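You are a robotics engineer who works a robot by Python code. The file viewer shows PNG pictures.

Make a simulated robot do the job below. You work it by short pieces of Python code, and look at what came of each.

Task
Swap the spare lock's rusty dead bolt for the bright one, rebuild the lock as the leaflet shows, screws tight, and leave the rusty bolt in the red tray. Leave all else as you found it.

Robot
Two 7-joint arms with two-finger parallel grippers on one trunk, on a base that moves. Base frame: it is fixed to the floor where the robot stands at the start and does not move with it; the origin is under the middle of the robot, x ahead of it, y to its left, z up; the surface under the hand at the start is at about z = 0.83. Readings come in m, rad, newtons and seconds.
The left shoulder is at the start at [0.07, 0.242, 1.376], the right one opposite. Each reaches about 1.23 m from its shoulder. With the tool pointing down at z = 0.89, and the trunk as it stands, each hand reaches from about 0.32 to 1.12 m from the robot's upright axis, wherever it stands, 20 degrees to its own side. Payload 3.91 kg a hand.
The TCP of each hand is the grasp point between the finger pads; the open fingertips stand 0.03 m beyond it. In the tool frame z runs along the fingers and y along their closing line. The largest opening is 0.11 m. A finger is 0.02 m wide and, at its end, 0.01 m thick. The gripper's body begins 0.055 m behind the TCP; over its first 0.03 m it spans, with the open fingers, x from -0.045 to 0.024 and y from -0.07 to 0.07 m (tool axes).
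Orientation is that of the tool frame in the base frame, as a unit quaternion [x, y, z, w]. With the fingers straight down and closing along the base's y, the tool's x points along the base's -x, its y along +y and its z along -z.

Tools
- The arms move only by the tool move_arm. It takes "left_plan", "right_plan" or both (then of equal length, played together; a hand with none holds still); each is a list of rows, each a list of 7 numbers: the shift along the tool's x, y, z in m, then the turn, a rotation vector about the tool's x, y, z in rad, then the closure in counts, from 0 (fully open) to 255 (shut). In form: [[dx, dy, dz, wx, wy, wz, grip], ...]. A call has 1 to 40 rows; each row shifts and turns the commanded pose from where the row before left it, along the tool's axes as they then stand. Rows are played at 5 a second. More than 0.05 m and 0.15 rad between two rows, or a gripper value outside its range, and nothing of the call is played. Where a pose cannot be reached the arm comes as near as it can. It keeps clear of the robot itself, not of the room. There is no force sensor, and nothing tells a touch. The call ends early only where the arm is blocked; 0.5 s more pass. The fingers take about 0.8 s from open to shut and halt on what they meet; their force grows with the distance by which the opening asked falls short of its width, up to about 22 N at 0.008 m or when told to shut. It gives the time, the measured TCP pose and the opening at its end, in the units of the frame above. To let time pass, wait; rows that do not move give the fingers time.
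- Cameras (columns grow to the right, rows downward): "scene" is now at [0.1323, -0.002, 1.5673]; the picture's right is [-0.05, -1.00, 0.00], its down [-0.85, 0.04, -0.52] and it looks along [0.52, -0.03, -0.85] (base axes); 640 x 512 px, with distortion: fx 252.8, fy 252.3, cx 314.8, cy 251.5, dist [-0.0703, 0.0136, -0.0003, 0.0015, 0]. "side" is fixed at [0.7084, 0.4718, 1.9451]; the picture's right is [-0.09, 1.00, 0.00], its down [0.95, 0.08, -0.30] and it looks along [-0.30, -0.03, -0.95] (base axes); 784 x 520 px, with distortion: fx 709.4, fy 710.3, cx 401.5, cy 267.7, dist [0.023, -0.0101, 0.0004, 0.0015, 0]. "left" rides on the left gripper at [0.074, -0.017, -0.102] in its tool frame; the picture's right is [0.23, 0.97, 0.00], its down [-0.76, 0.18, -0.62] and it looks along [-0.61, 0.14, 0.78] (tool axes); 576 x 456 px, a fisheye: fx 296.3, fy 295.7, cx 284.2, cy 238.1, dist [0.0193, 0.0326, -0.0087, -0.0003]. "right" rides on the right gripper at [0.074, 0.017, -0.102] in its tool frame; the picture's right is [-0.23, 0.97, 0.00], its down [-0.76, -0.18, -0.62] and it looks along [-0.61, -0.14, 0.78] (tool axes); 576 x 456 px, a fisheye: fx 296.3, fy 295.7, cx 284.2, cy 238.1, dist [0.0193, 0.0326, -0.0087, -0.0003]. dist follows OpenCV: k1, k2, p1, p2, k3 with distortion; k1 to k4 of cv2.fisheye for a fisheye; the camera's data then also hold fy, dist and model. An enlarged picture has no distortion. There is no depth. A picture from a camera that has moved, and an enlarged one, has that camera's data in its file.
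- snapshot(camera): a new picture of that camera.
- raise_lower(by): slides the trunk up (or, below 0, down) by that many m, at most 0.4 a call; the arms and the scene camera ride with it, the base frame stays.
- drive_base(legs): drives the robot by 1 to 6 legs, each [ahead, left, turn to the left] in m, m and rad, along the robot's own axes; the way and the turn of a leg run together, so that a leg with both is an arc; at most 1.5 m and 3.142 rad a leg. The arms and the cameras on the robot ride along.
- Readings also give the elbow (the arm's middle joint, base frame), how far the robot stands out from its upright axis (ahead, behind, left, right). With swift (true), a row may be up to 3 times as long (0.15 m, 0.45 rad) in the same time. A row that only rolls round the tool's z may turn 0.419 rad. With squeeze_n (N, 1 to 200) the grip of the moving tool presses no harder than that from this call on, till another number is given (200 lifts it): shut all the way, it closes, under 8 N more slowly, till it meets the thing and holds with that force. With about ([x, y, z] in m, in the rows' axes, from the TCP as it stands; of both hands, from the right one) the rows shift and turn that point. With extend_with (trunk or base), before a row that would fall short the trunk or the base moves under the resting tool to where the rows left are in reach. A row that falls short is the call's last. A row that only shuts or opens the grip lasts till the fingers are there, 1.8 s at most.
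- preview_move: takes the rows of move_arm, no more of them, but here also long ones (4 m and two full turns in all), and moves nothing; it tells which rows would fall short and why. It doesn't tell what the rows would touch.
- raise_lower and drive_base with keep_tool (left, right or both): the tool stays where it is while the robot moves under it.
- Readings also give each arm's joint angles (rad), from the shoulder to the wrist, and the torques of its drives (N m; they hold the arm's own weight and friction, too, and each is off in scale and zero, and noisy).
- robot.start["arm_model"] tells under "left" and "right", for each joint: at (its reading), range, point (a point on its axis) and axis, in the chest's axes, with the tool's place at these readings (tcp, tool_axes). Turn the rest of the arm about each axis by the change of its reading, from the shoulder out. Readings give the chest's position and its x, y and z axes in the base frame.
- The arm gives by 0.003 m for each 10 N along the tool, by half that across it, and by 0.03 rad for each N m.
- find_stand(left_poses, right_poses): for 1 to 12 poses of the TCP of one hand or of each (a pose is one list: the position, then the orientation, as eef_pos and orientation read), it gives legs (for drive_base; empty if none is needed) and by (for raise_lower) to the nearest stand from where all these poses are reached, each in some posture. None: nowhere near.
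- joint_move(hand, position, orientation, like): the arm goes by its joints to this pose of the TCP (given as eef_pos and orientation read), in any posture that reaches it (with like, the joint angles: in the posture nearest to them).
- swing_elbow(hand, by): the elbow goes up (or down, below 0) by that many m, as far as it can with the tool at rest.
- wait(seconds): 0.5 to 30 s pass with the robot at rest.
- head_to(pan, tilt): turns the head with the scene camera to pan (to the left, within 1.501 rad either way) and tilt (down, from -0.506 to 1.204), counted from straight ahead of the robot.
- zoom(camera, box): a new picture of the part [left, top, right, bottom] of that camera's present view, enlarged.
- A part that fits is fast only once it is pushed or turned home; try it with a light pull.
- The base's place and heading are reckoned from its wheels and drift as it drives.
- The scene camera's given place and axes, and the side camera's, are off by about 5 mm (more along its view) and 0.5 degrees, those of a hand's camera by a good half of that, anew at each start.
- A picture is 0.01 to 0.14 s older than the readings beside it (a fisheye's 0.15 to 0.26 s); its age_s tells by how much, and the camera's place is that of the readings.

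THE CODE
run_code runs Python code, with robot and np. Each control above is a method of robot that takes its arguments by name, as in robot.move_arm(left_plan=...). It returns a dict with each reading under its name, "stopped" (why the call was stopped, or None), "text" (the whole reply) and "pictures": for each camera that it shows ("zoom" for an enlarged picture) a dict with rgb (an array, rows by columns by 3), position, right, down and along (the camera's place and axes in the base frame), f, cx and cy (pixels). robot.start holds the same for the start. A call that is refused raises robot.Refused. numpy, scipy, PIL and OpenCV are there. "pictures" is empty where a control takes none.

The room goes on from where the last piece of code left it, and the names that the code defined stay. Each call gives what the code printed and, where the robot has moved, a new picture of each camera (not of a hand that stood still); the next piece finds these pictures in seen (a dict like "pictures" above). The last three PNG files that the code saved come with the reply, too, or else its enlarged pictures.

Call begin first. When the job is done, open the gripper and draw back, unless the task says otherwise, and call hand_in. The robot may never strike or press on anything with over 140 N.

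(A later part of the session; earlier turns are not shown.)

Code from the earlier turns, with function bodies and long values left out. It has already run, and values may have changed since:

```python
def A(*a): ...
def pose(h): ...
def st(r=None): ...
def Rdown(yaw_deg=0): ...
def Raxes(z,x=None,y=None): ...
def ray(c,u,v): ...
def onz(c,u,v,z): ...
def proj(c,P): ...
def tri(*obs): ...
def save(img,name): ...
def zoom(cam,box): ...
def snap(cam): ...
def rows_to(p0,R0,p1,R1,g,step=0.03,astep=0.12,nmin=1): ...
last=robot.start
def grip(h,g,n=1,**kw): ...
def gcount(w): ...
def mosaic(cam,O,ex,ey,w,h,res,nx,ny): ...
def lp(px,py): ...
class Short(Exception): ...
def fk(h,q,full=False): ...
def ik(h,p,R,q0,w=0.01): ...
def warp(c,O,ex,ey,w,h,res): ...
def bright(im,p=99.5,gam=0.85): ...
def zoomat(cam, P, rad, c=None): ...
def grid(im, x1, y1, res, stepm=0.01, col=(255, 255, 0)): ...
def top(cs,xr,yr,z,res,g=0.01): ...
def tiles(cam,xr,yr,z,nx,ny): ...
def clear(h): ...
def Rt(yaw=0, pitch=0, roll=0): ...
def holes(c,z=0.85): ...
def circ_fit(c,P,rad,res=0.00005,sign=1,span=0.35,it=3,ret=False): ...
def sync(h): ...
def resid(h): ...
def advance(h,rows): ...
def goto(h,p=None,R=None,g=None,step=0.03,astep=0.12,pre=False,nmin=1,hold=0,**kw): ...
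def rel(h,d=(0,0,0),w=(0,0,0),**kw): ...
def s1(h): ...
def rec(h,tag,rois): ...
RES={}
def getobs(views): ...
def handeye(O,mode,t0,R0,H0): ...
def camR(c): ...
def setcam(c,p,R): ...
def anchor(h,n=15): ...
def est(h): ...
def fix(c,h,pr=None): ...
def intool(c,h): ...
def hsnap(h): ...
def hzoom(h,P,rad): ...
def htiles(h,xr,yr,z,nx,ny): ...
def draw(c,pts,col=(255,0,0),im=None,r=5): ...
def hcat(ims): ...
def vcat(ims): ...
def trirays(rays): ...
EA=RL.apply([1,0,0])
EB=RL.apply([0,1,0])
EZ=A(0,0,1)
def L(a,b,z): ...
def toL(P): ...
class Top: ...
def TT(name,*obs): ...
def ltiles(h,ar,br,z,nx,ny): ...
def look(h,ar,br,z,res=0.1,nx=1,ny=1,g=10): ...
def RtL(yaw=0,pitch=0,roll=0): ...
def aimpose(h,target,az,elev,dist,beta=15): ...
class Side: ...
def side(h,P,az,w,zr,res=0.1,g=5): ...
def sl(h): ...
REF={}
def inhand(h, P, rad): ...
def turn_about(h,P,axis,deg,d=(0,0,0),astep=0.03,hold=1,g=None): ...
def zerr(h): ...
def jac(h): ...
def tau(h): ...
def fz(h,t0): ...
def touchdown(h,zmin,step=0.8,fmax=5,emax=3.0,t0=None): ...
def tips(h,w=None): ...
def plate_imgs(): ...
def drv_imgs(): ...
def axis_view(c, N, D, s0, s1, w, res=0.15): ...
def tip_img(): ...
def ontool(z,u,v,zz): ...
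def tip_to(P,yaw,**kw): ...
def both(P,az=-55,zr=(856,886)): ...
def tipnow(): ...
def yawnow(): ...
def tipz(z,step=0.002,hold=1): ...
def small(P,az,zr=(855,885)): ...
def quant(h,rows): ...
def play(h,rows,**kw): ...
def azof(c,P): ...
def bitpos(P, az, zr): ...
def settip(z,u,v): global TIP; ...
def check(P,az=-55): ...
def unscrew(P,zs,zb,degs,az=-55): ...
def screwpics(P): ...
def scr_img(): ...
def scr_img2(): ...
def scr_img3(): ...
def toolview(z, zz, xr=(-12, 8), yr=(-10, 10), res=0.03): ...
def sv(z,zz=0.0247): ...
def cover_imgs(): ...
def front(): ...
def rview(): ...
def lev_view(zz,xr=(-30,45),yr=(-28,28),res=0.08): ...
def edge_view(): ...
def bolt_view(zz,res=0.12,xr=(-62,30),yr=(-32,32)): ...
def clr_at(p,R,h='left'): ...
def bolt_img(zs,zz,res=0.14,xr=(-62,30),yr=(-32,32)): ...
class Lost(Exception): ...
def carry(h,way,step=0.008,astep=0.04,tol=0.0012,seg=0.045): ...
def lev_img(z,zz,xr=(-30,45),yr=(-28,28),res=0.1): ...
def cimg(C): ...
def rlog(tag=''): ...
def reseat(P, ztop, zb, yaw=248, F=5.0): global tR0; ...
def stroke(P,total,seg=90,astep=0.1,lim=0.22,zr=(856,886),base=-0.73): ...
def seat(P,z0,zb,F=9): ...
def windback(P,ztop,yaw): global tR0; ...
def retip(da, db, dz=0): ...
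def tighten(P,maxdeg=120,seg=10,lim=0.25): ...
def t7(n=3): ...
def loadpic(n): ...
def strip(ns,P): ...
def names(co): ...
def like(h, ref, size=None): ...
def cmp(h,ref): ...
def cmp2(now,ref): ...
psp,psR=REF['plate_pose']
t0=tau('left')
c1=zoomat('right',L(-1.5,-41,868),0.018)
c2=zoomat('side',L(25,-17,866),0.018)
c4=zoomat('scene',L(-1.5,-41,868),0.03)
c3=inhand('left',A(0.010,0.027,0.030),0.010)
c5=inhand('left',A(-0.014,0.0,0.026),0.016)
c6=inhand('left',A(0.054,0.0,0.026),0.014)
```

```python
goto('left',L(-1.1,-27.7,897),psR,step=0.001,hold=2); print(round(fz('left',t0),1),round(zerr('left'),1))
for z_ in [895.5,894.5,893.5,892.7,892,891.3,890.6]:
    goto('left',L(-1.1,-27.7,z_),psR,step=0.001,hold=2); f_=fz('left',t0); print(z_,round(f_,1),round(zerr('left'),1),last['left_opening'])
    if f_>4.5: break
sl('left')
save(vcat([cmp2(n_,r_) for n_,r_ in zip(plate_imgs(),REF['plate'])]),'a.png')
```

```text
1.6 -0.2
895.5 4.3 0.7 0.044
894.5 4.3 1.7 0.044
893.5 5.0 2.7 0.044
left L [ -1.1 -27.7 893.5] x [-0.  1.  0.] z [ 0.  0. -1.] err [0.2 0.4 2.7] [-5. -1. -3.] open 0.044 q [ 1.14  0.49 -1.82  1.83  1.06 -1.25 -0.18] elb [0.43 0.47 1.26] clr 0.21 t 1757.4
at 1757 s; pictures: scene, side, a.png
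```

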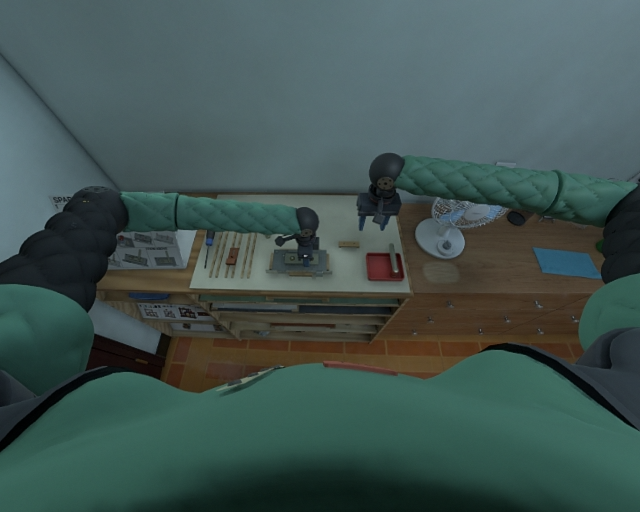

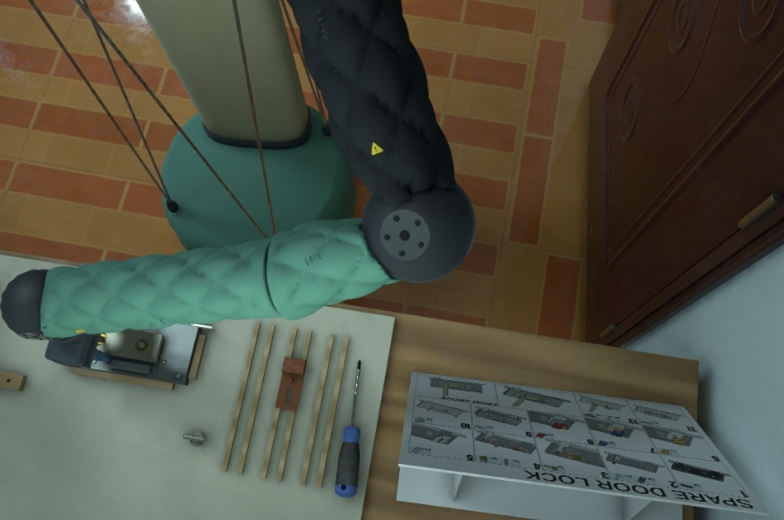

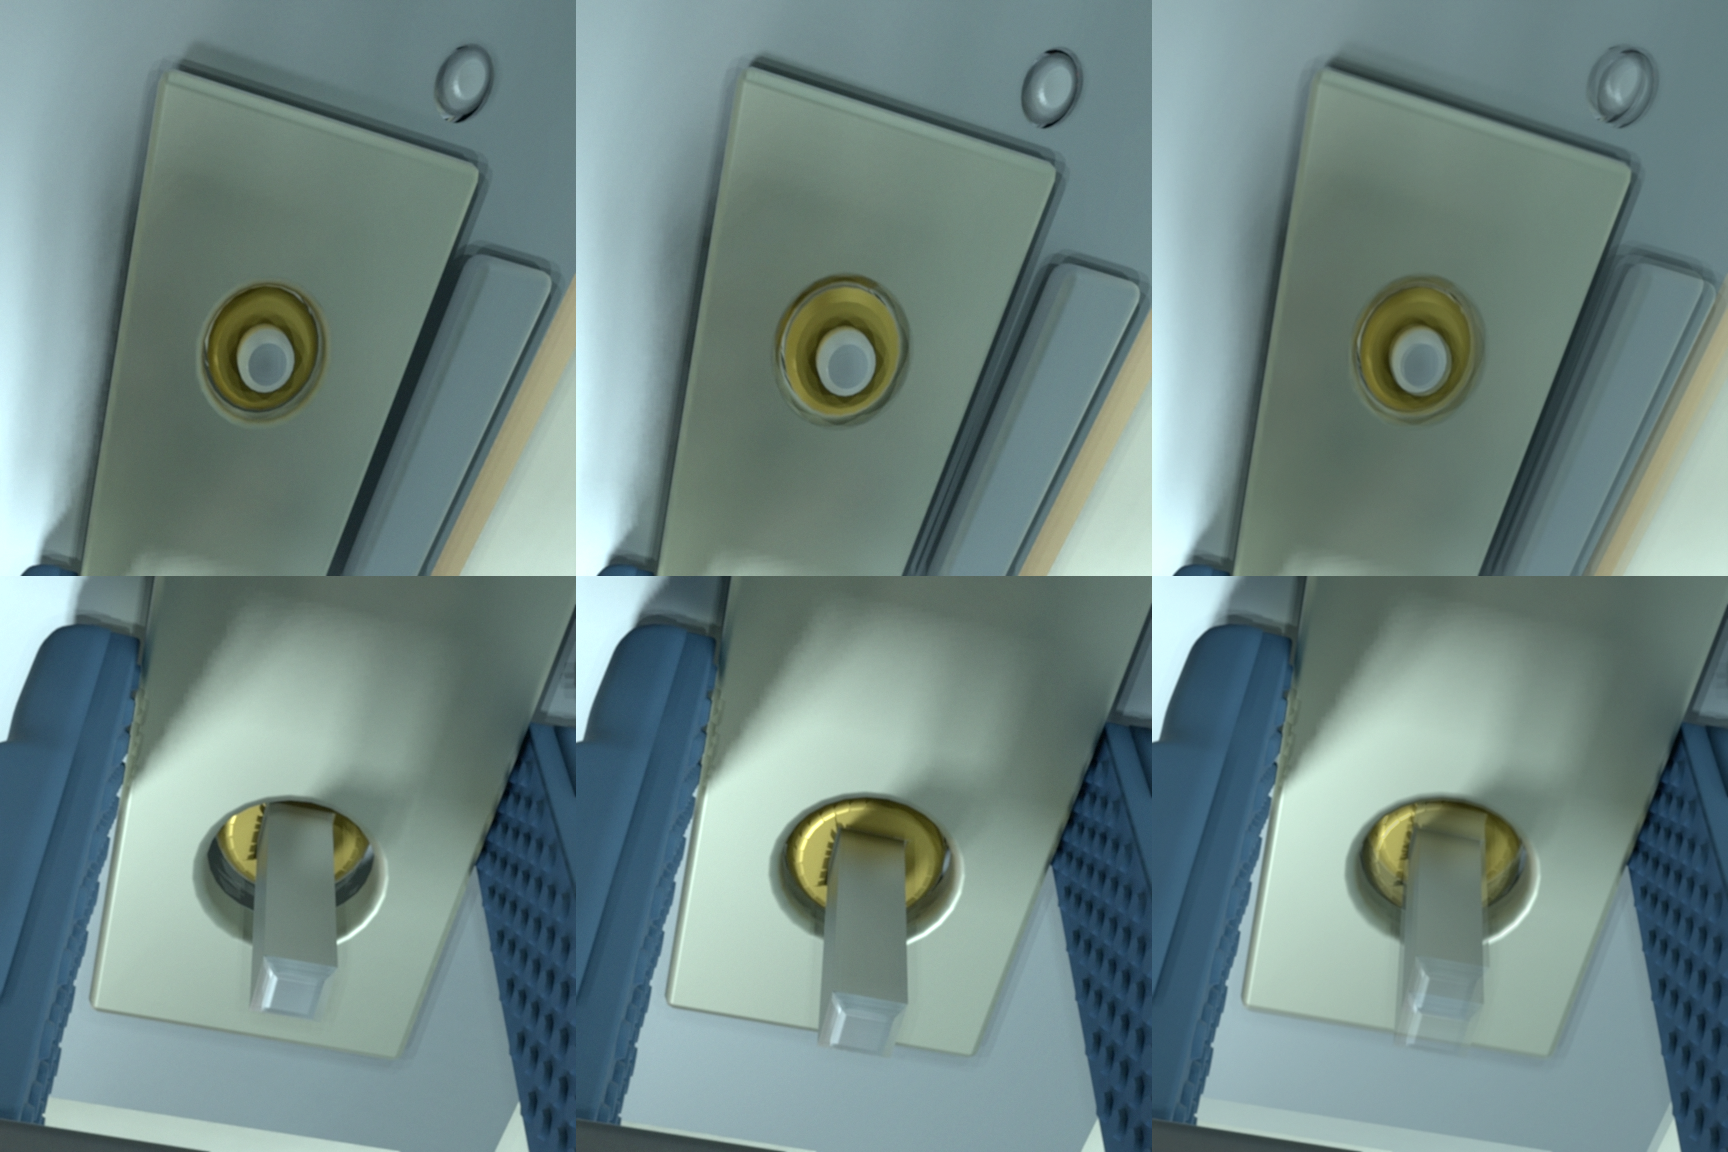

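```python
goto('left',L(-1.1,-27.7,898),psR,step=0.001,hold=1)
goto('left',L(-0.9,-26.0,898),psR,step=0.001,hold=3); print(round(fz('left',t0),1),round(zerr('left'),1))
for z_ in [896.5,895.5,894.5,893.5,892.7,892,891.3,890.6]:
    goto('left',L(-0.9,-26.0,z_),psR,step=0.001,hold=2); f_=fz('left',t0); print(z_,round(f_,1),round(zerr('left'),1),last['left_opening'])
    if f_>4.5: break
sl('left')
save(vcat([cmp2(n_,r_) for n_,r_ in zip(plate_imgs(),REF['plate'])]),'a.png')
```

```text
0.7 0.4
896.5 1.2 1.1 0.044
895.5 1.4 0.7 0.044
894.5 -1.0 0.5 0.044
893.5 -0.6 -0.5 0.044
892.7 0.2 1.2 0.044
892 1.1 -0.1 0.044
891.3 -0.2 0.5 0.044
890.6 2.9 2.1 0.044
left L [ -0.9 -26.  890.6] x [-0.  1.  0.] z [ 0.  0. -1.] err [ 0.4 -0.7  2.1] [-2. -4. -3.] open 0.044 q [ 1.14  0.49 -1.83  1.83  1.05 -1.24 -0.18] elb [0.43 0.47 1.26] clr 0.21 t 1766.2
at 1766 s; pictures: scene, left, side, a.png
```

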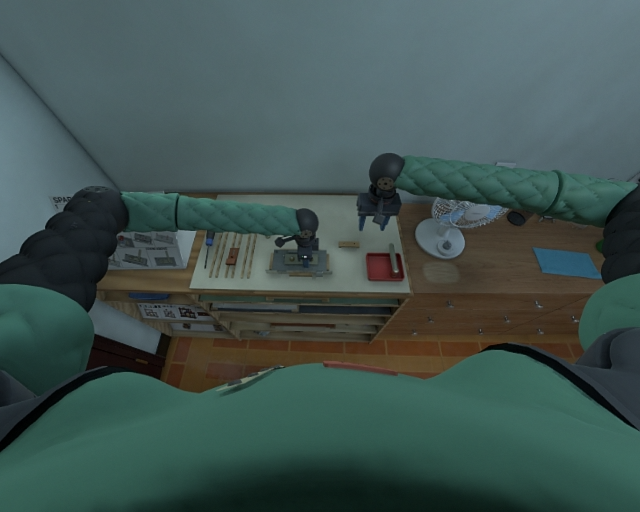

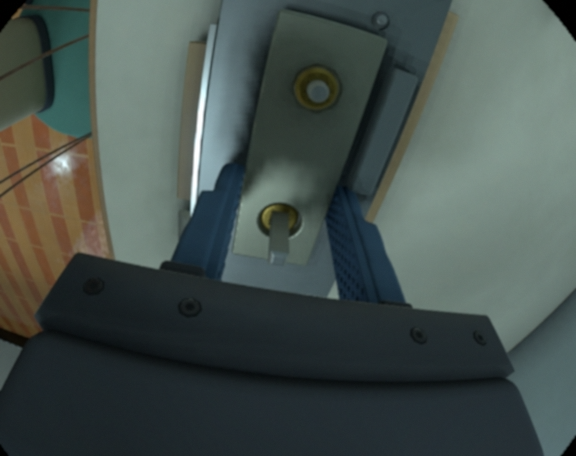

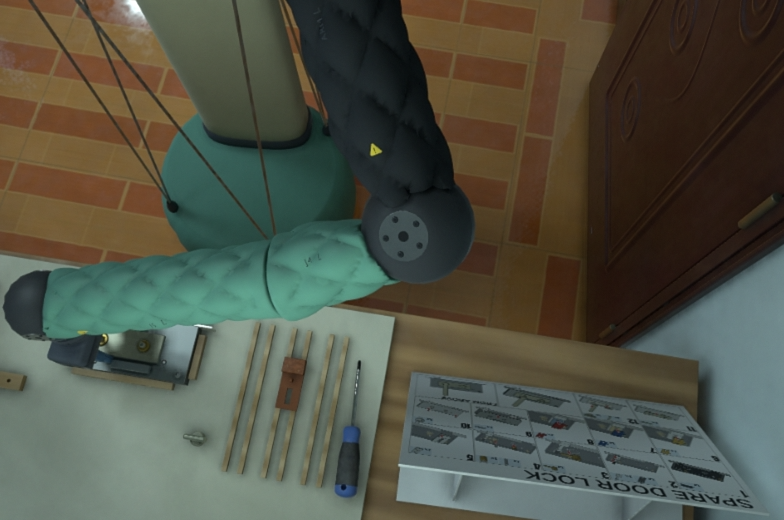

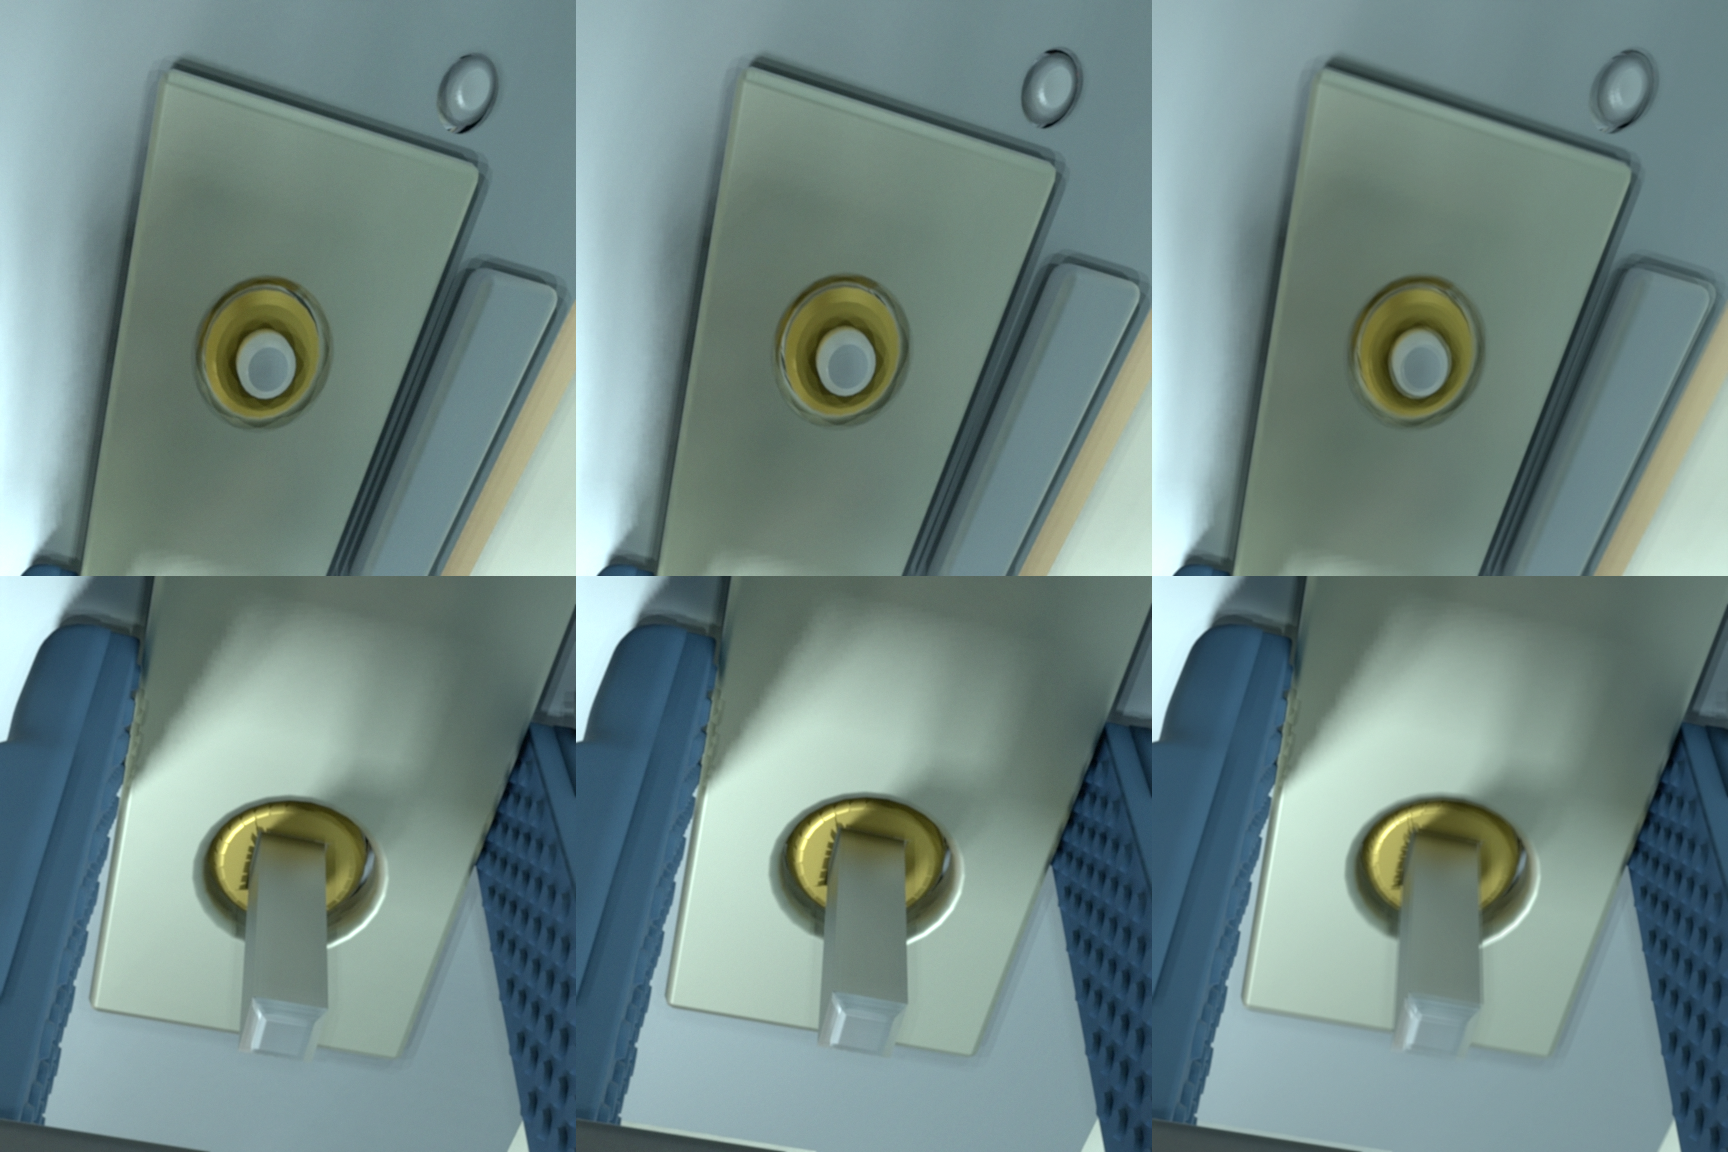

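```python
goto('left',L(-1.2,-26.2,889.6),psR,step=0.001,hold=2); print(round(fz('left',t0),1),round(zerr('left'),1))
goto('left',L(-1.2,-26.4,892.0),psR,step=0.001,hold=2)
grip('left',gcount(0.050),n=4)
goto('left',L(-1.2,-26.6,905),psR,step=0.003); goto('left',L(-1.2,-26.6,945),psR,step=0.008,hold=2); sl('left')
Tp=look('left',(-50,50),(-90,100),870,0.15,g=10)
c4=zoomat('scene',L(-1.5,0,868),0.08)
save(vcat([Tp.im,bright(c4['rgb'])]),'a.png')
```

```text
6.8 2.3
opening 0.0498
left L [ -1.2 -26.6 945. ] x [-0.  1.  0.] z [ 0.  0. -1.] err [ 0.3  1.4 -0.4] [-2. -1. -3.] open 0.0498 q [ 1.2   0.51 -1.81  1.9   1.1  -1.3  -0.16] elb [0.44 0.48 1.29] clr 0.22 t 1772.4
at 1772 s; pictures: scene, left, side, a.png
```

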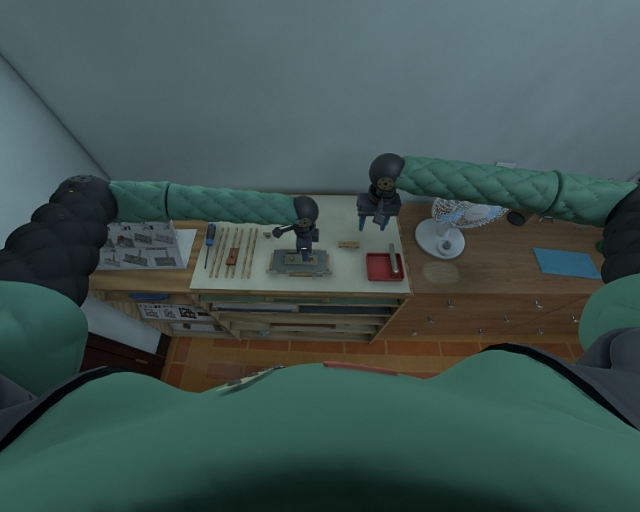

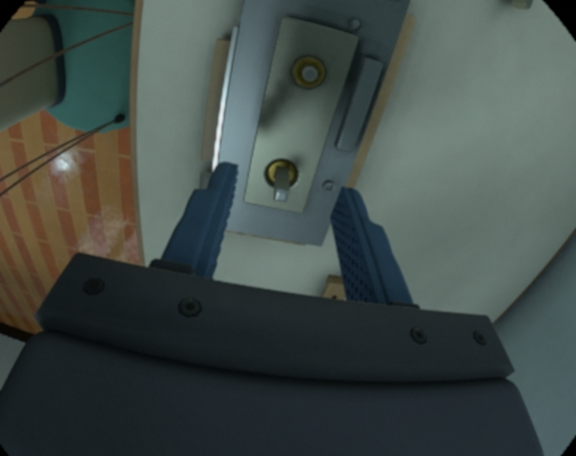

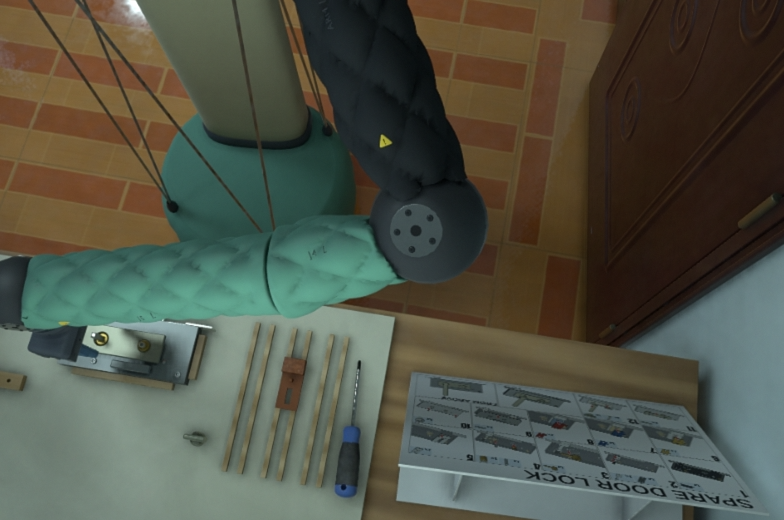

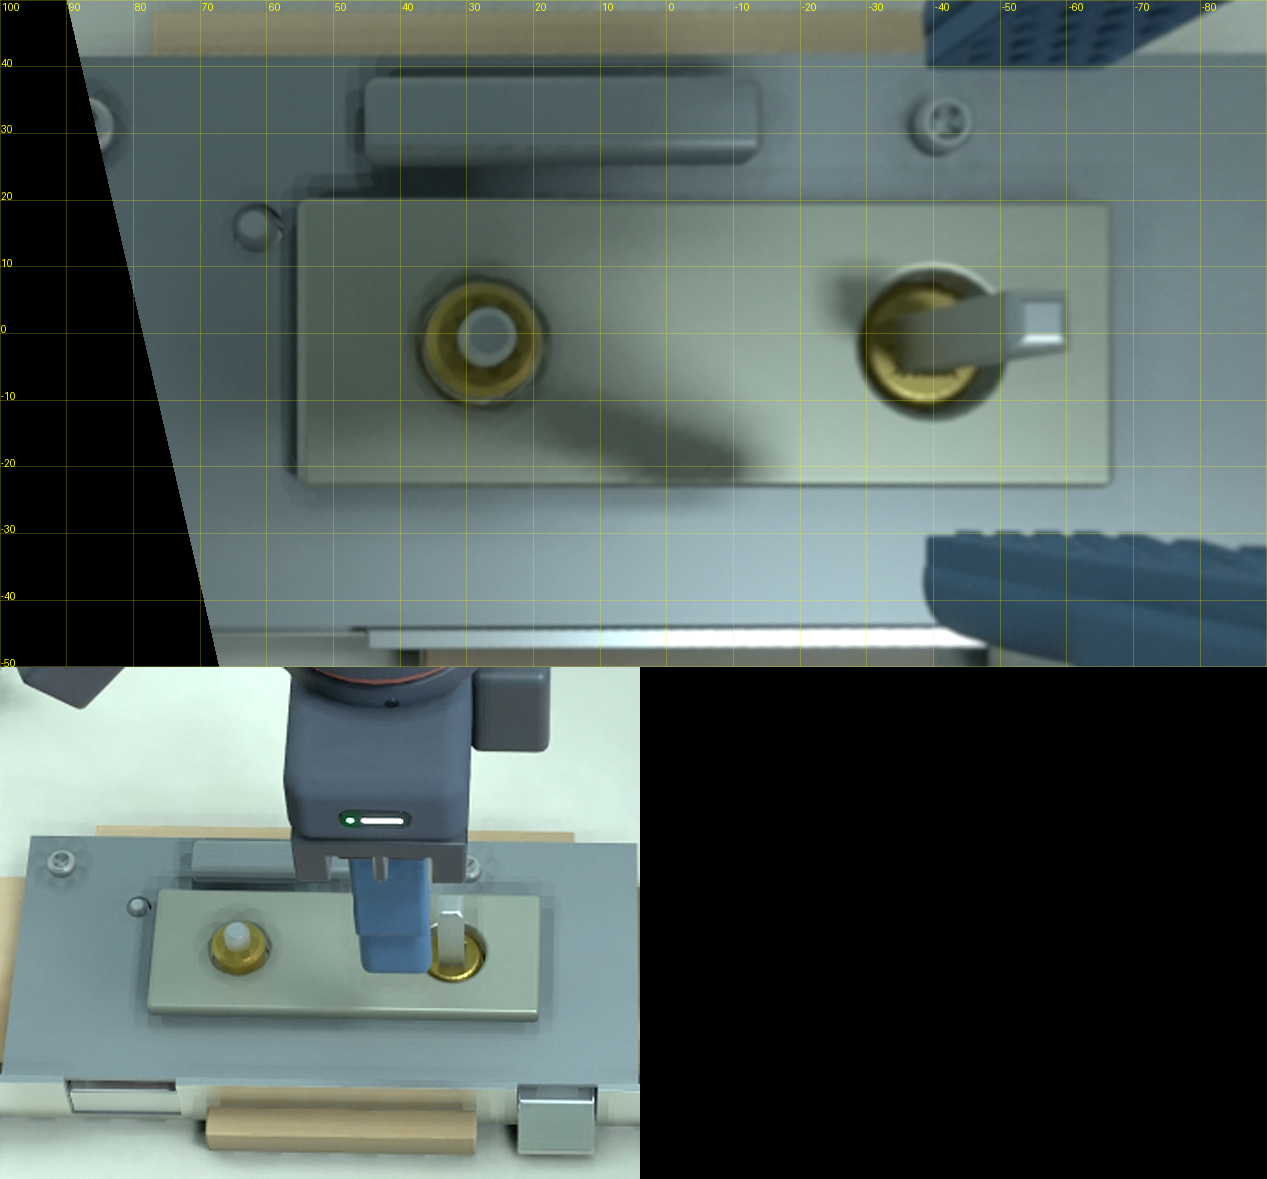

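```python
goto('left',L(15,100,975),RtL(-90,20),g=gcount(0.08),step=0.012,astep=0.06)
goto('left',L(15,100,945),RtL(-90,50),step=0.012,astep=0.06,hold=1); sl('left')
hrp,hrR=REF['handle_rest']; hsp,hsR=REF['handle_pose']; print(toL(hrp),toL(hsp))
goto('right',L(-25.5,-345,990),hrR,g=gcount(0.040),step=0.012); sl('right')
goto('right',hrp+EZ*0.05,hrR,step=0.01,hold=3); sl('right')
Th=look('right',(-80,90),(-400,-290),908,0.25,g=10)
print(type(REF['handle']))
rh=REF['handle'] if isinstance(REF['handle'],dict) else REF['handle'][0]
save(hcat([Th.im,bright(rh['rgb'])]),'a.png')
```

```text
left L [ 15. 100. 945.] x [-0.     0.643 -0.766] z [ 0.    -0.766 -0.643] err [-0.   0.1 -1.3] [ 4. -5. -2.] open 0.0798 q [ 0.92  0.91 -1.53  1.84  1.88 -0.65 -1.19] elb [0.28 0.65 1.26] clr 0.13 t 1778.0
[ -25.5 -345.   891.5] [ 20.  -40.2 917. ]
right L [ -25.5 -345.   990. ] x [-1.  0.  0.] z [-0. -0. -1.] err [12.  -1.8 -0. ] [-0.  4. 27.] open 0.0397 q [ 1.01  1.13 -1.55  2.13  1.09 -1.3   1.12] elb [ 0.22 -0.71  1.33] clr 0.11 t 1781.0
right L [ -25.5 -345.   941.5] x [-1.  0.  0.] z [-0. -0. -1.] err [11.  -2.5  0.3] [-2.  4. 27.] open 0.0397 q [ 0.97  1.1  -1.58  2.07  1.04 -1.24  1.12] elb [ 0.22 -0.71  1.32] clr 0.09 t 1782.7
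<class 'dict'>
at 1783 s; pictures: scene, right, left, side, a.png
```

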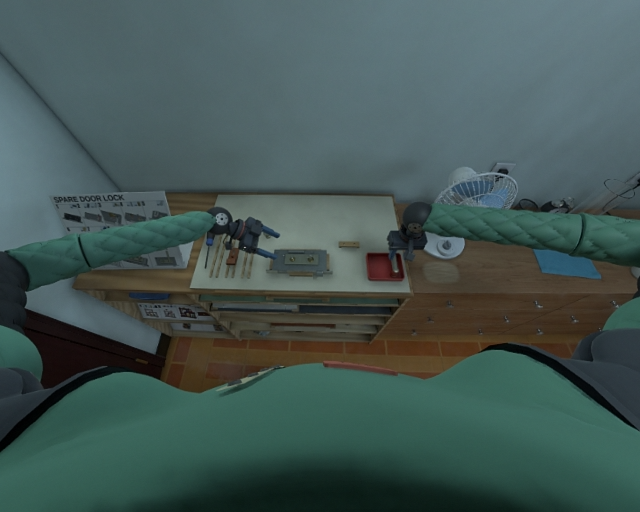

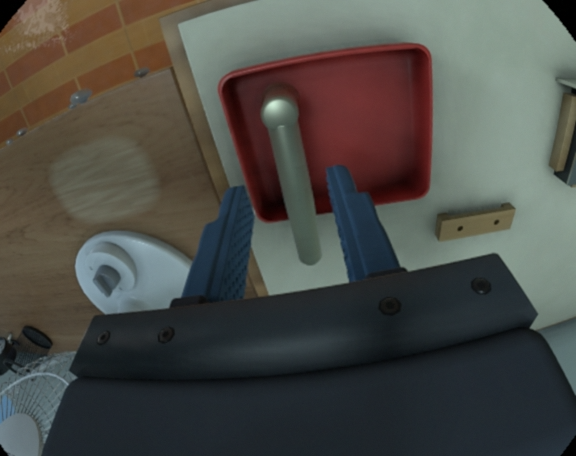

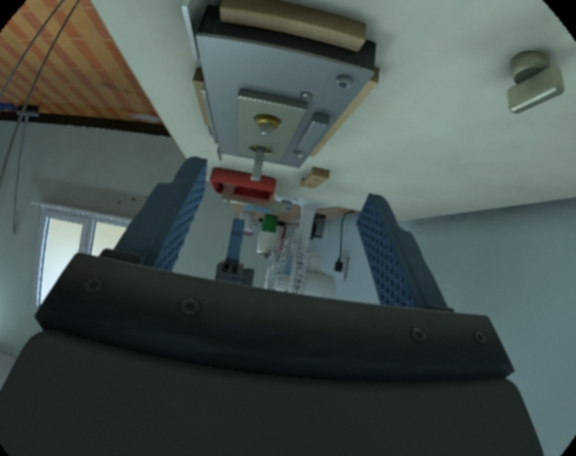

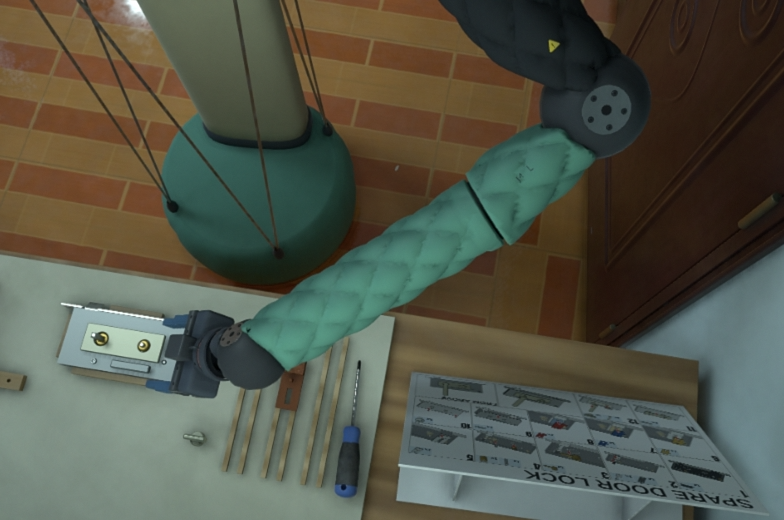

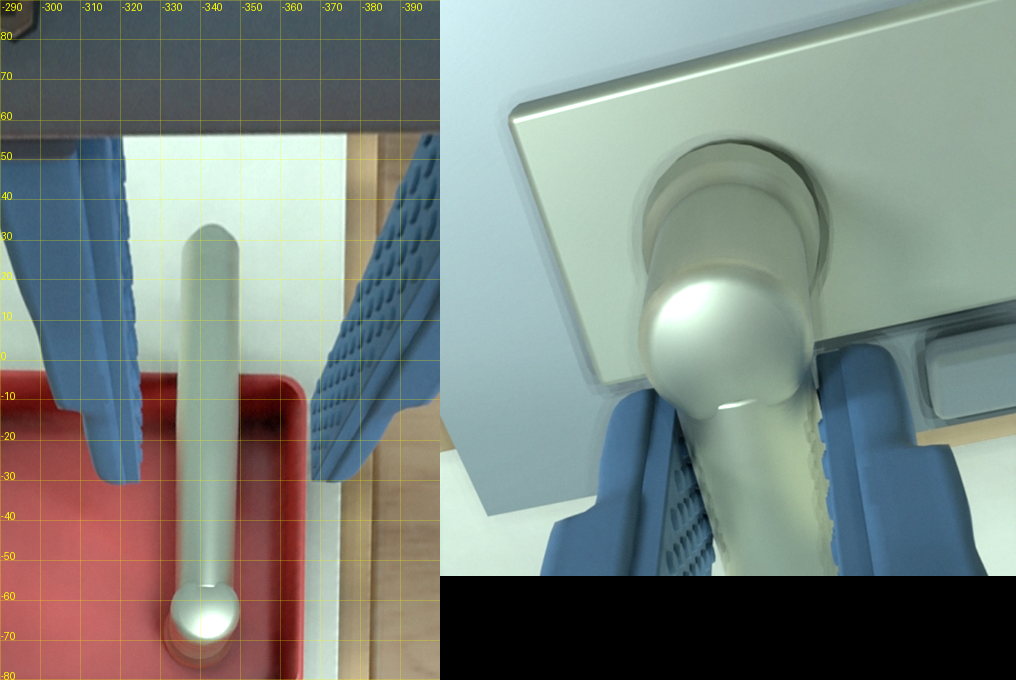

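```python
import re
def src(name):
    out=[]
    for ln in ['LIB']+['LIB%d'%i for i in range(2,14)]:
        s_=globals().get(ln)
        if isinstance(s_,str):
            m_=re.search(r'^(def|class) '+name+r'\b.*?(?=^\S)',s_+'\nX',re.S|re.M)
            if m_: out.append(m_.group(0))
    return out[-1] if out else None
for nm in ['sync','anchor','_play0','goto','resid','fix','look','zerr','side']: print(src(nm))
S_=side('left',L(-10,-345,870),-90,160,(830,920),0.2)
save(S_.im,'a.png')
```

```text
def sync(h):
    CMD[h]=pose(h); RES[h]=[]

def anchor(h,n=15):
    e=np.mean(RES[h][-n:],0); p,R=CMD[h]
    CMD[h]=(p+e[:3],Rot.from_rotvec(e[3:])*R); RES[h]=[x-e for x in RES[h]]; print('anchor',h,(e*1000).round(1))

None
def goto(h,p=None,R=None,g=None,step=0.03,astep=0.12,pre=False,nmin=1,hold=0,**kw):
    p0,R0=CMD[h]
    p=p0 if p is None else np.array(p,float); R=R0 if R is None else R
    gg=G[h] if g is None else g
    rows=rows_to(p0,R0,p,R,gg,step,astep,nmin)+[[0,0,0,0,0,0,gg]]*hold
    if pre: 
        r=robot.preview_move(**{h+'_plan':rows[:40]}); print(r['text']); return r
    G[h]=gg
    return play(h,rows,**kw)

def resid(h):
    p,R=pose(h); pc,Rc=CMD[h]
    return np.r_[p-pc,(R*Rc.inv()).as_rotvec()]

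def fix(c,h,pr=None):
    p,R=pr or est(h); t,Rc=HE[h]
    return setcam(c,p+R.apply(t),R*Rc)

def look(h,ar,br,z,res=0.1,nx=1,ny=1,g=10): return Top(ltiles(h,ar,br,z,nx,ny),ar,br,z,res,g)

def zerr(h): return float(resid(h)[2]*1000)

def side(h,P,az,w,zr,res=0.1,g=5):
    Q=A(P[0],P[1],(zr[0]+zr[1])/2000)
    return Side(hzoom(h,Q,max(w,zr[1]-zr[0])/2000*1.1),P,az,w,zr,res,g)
at 1783 s; pictures: a.png
```

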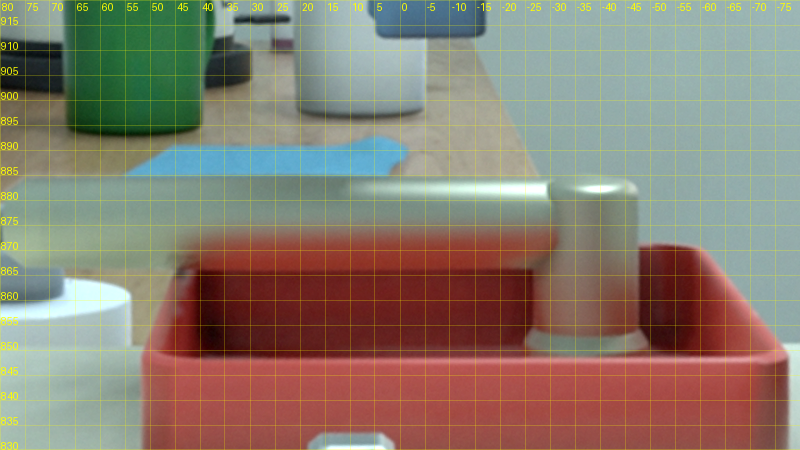

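```python
print(np.round(np.array(RES['right'][-6:])*1000,1))
anchor('right',2)
for dz_ in [0.055,0.050,0.046,0.052,0.048,0.044]:
    goto('right',hrp+EZ*dz_,hrR,step=0.005,hold=2)
print(np.round(np.array(RES['right'][-6:])*1000,1)); anchor('right',6)
goto('right',hrp+EZ*0.04,hrR,step=0.005,hold=3); sl('right')
Th=look('right',(-80,90),(-390,-300),880,0.2,g=10)
save(Th.im,'a.png')
```

```text
[[ 1.9 -1.3  0.2 -7.1 -0.9 30. ]
 [ 1.9  0.6 -0.5 -5.8 -2.3 29.6]
 [ 5.3 -0.9  0.2 -4.2 -1.5 28. ]
 [ 6.7 -2.3 -0.1 -3.7  3.9 32.5]
 [11.8 -2.8 -0.   0.3  3.7 26.5]
 [10.8 -3.4  0.3 -1.7  3.8 26.5]]
anchor right [11.3 -3.1  0.1 -0.7  3.7 26.5]
[[-0.2 -0.9 -1.  -1.9 -1.9  1.9]
 [-0.8 -0.4 -0.3 -1.9 -1.9  1.9]
 [ 0.1  0.7  1.7 -2.  -3.9  1.9]
 [-1.8 -0.   0.4 -1.9 -1.9  1.9]
 [ 0.6 -1.2  1.2 -1.9 -1.9  1.9]
 [-0.4  0.2  0.4 -1.9 -1.9  1.9]]
anchor right [-0.4 -0.3  0.4 -1.9 -2.2  1.9]
right L [ -25.5 -345.   931.5] x [-1. -0. -0.] z [ 0.  0. -1.] err [-1.6  0.2 -1.1] [-2. -2.  2.] open 0.0397 q [ 0.94  1.1  -1.58  2.08  1.01 -1.23  1.16] elb [ 0.22 -0.71  1.31] clr 0.10 t 1788.7
at 1789 s; pictures: scene, right, side, a.png
```

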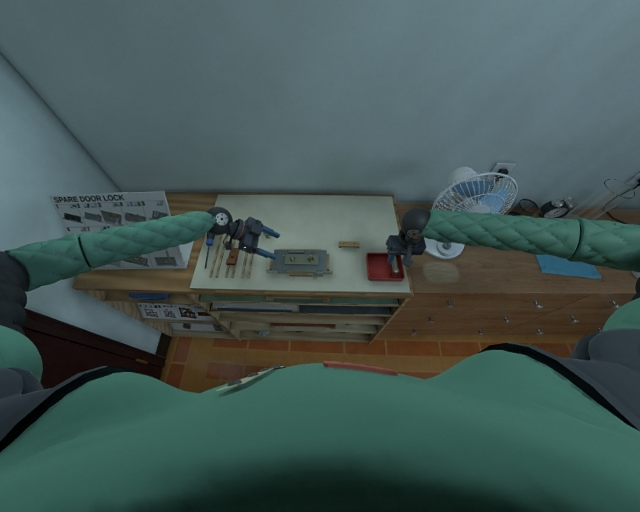

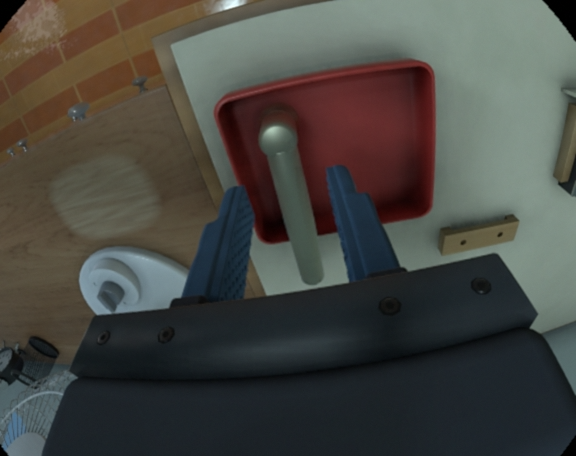

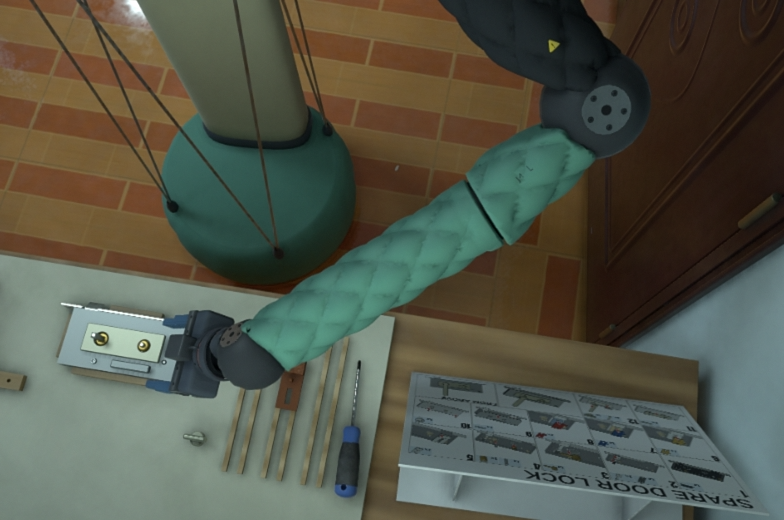

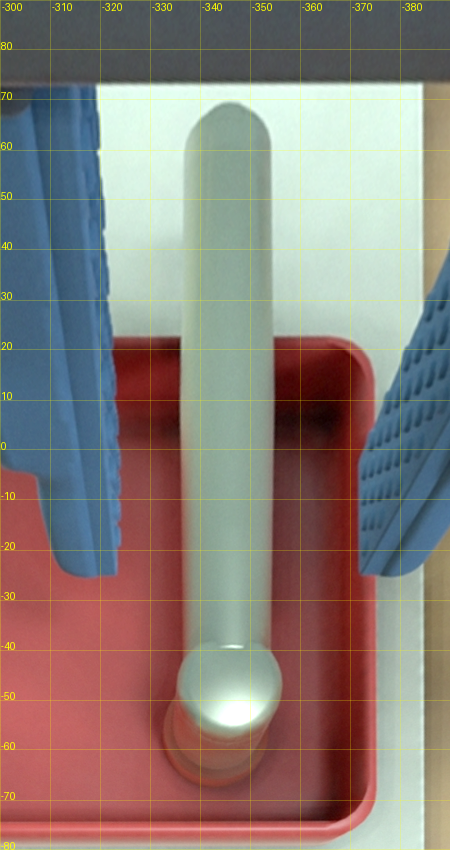

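```python
grip('right',gcount(0.031),n=3)
t0=tau('right')
goto('right',hrp+EZ*0.008,hrR,step=0.006,hold=1); print(fz('right',t0))
goto('right',hrp,hrR,step=0.002,hold=3); print(fz('right',t0)); sl('right')
def hand_img(): return inhand('right',A(0.02,0,0.025),0.035)
save(cmp2(hand_img(),REF['handle']),'a.png')
```

```text
opening 0.0306
-0.5068479826950734
-1.889131450404341
right L [ -25.5 -345.   891.5] x [-1. -0. -0.] z [ 0.  0. -1.] err [ 0.1  0.7 -0.1] [-0. -2.  2.] open 0.0306 q [ 0.91  1.06 -1.61  2.02  0.98 -1.18  1.16] elb [ 0.22 -0.7   1.29] clr 0.09 t 1793.2
at 1793 s; pictures: scene, right, side, a.png
```

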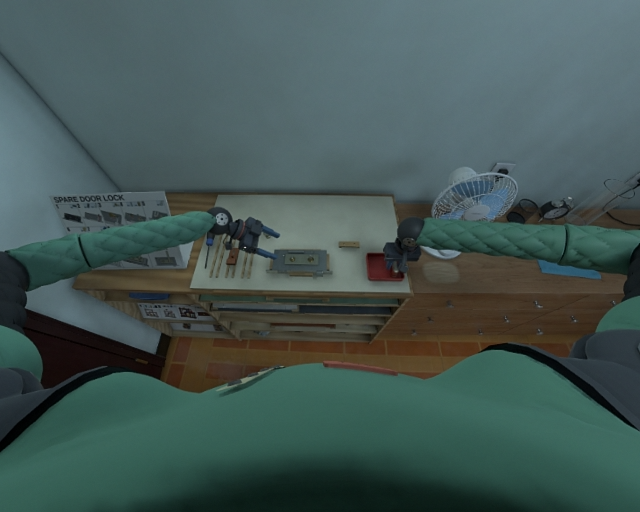

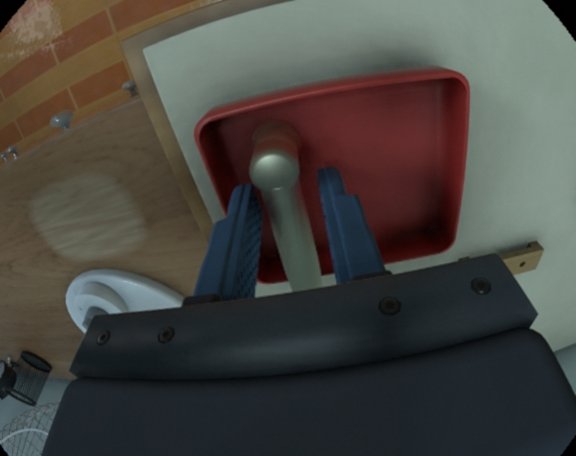

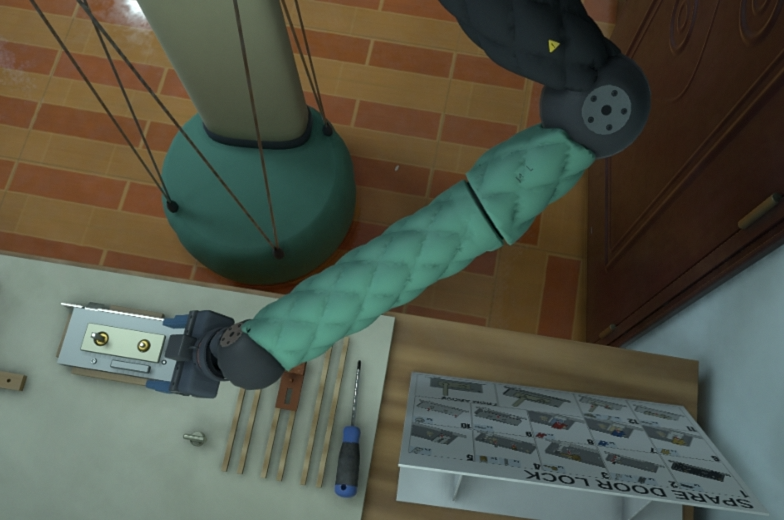

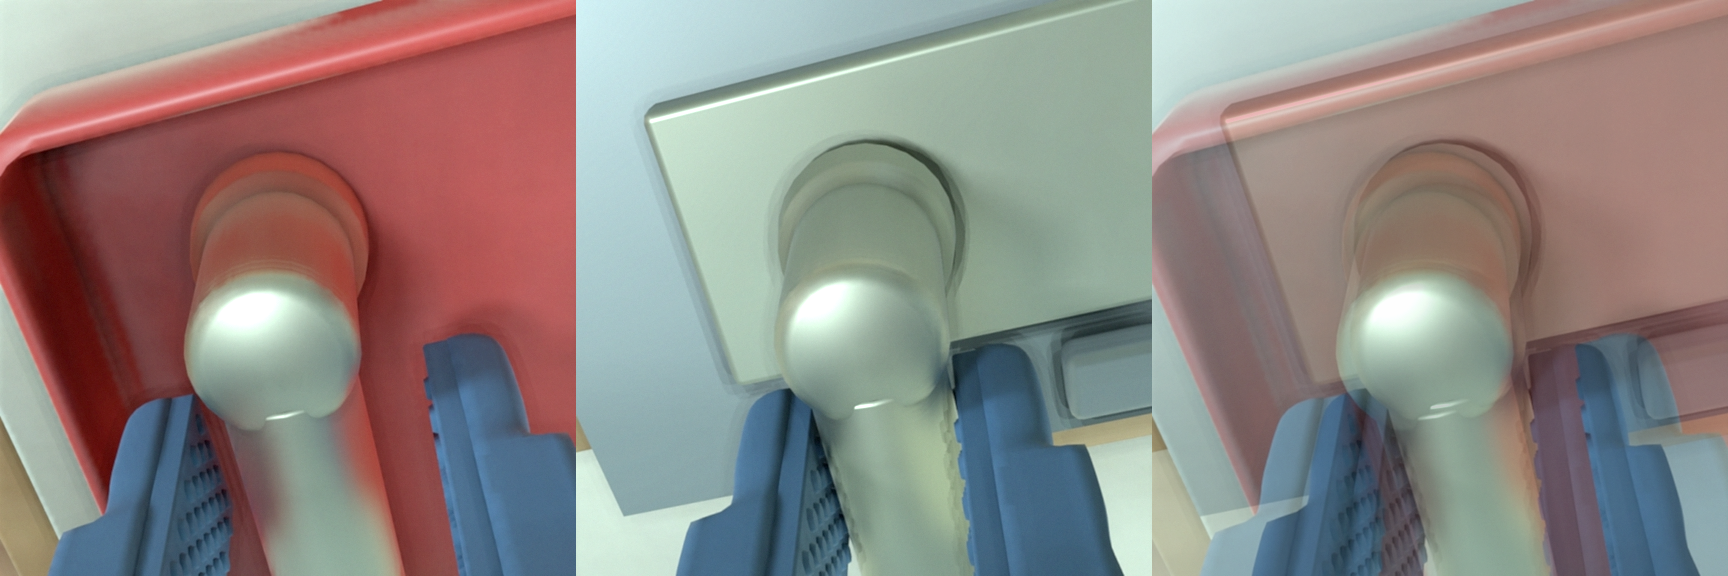

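```python
hp2=hrp-EB*0.0016+EA*0.0006
goto('right',hp2,hrR,step=0.001,hold=3)
grip('right',gcount(0.022),n=2); grip('right',255,n=4,squeeze_n=200); sl('right')
i1=cmp2(hand_img(),REF['handle'])
carry('right',[(hp2+EZ*0.008,None)],step=0.002); goto('right',None,None,hold=3); sl('right')
S_=side('left',L(-10,-345,880),-90,160,(840,920),0.2)
save(vcat([i1,cmp2(hand_img(),REF['handle']),S_.im]),'a.png')
```

```text
opening 0.0215
opening 0.0176
right L [ -24.9 -346.6  891.5] x [-1. -0. -0.] z [ 0.  0. -1.] err [-1.4  1.3 -0.9] [-0.  0.  2.] open 0.0176 q [ 0.91  1.07 -1.61  2.01  0.98 -1.18  1.15] elb [ 0.22 -0.7   1.3 ] clr 0.09 t 1796.5
right L [ -24.9 -346.6  899.5] x [-1. -0. -0.] z [ 0.  0. -1.] err [-0.4  0.5 -1.5] [-0.  0.  2.] open 0.0176 q [ 0.92  1.07 -1.6   2.03  0.99 -1.18  1.15] elb [ 0.22 -0.7   1.3 ] clr 0.09 t 1798.5
at 1799 s; pictures: scene, right, side, a.png
```

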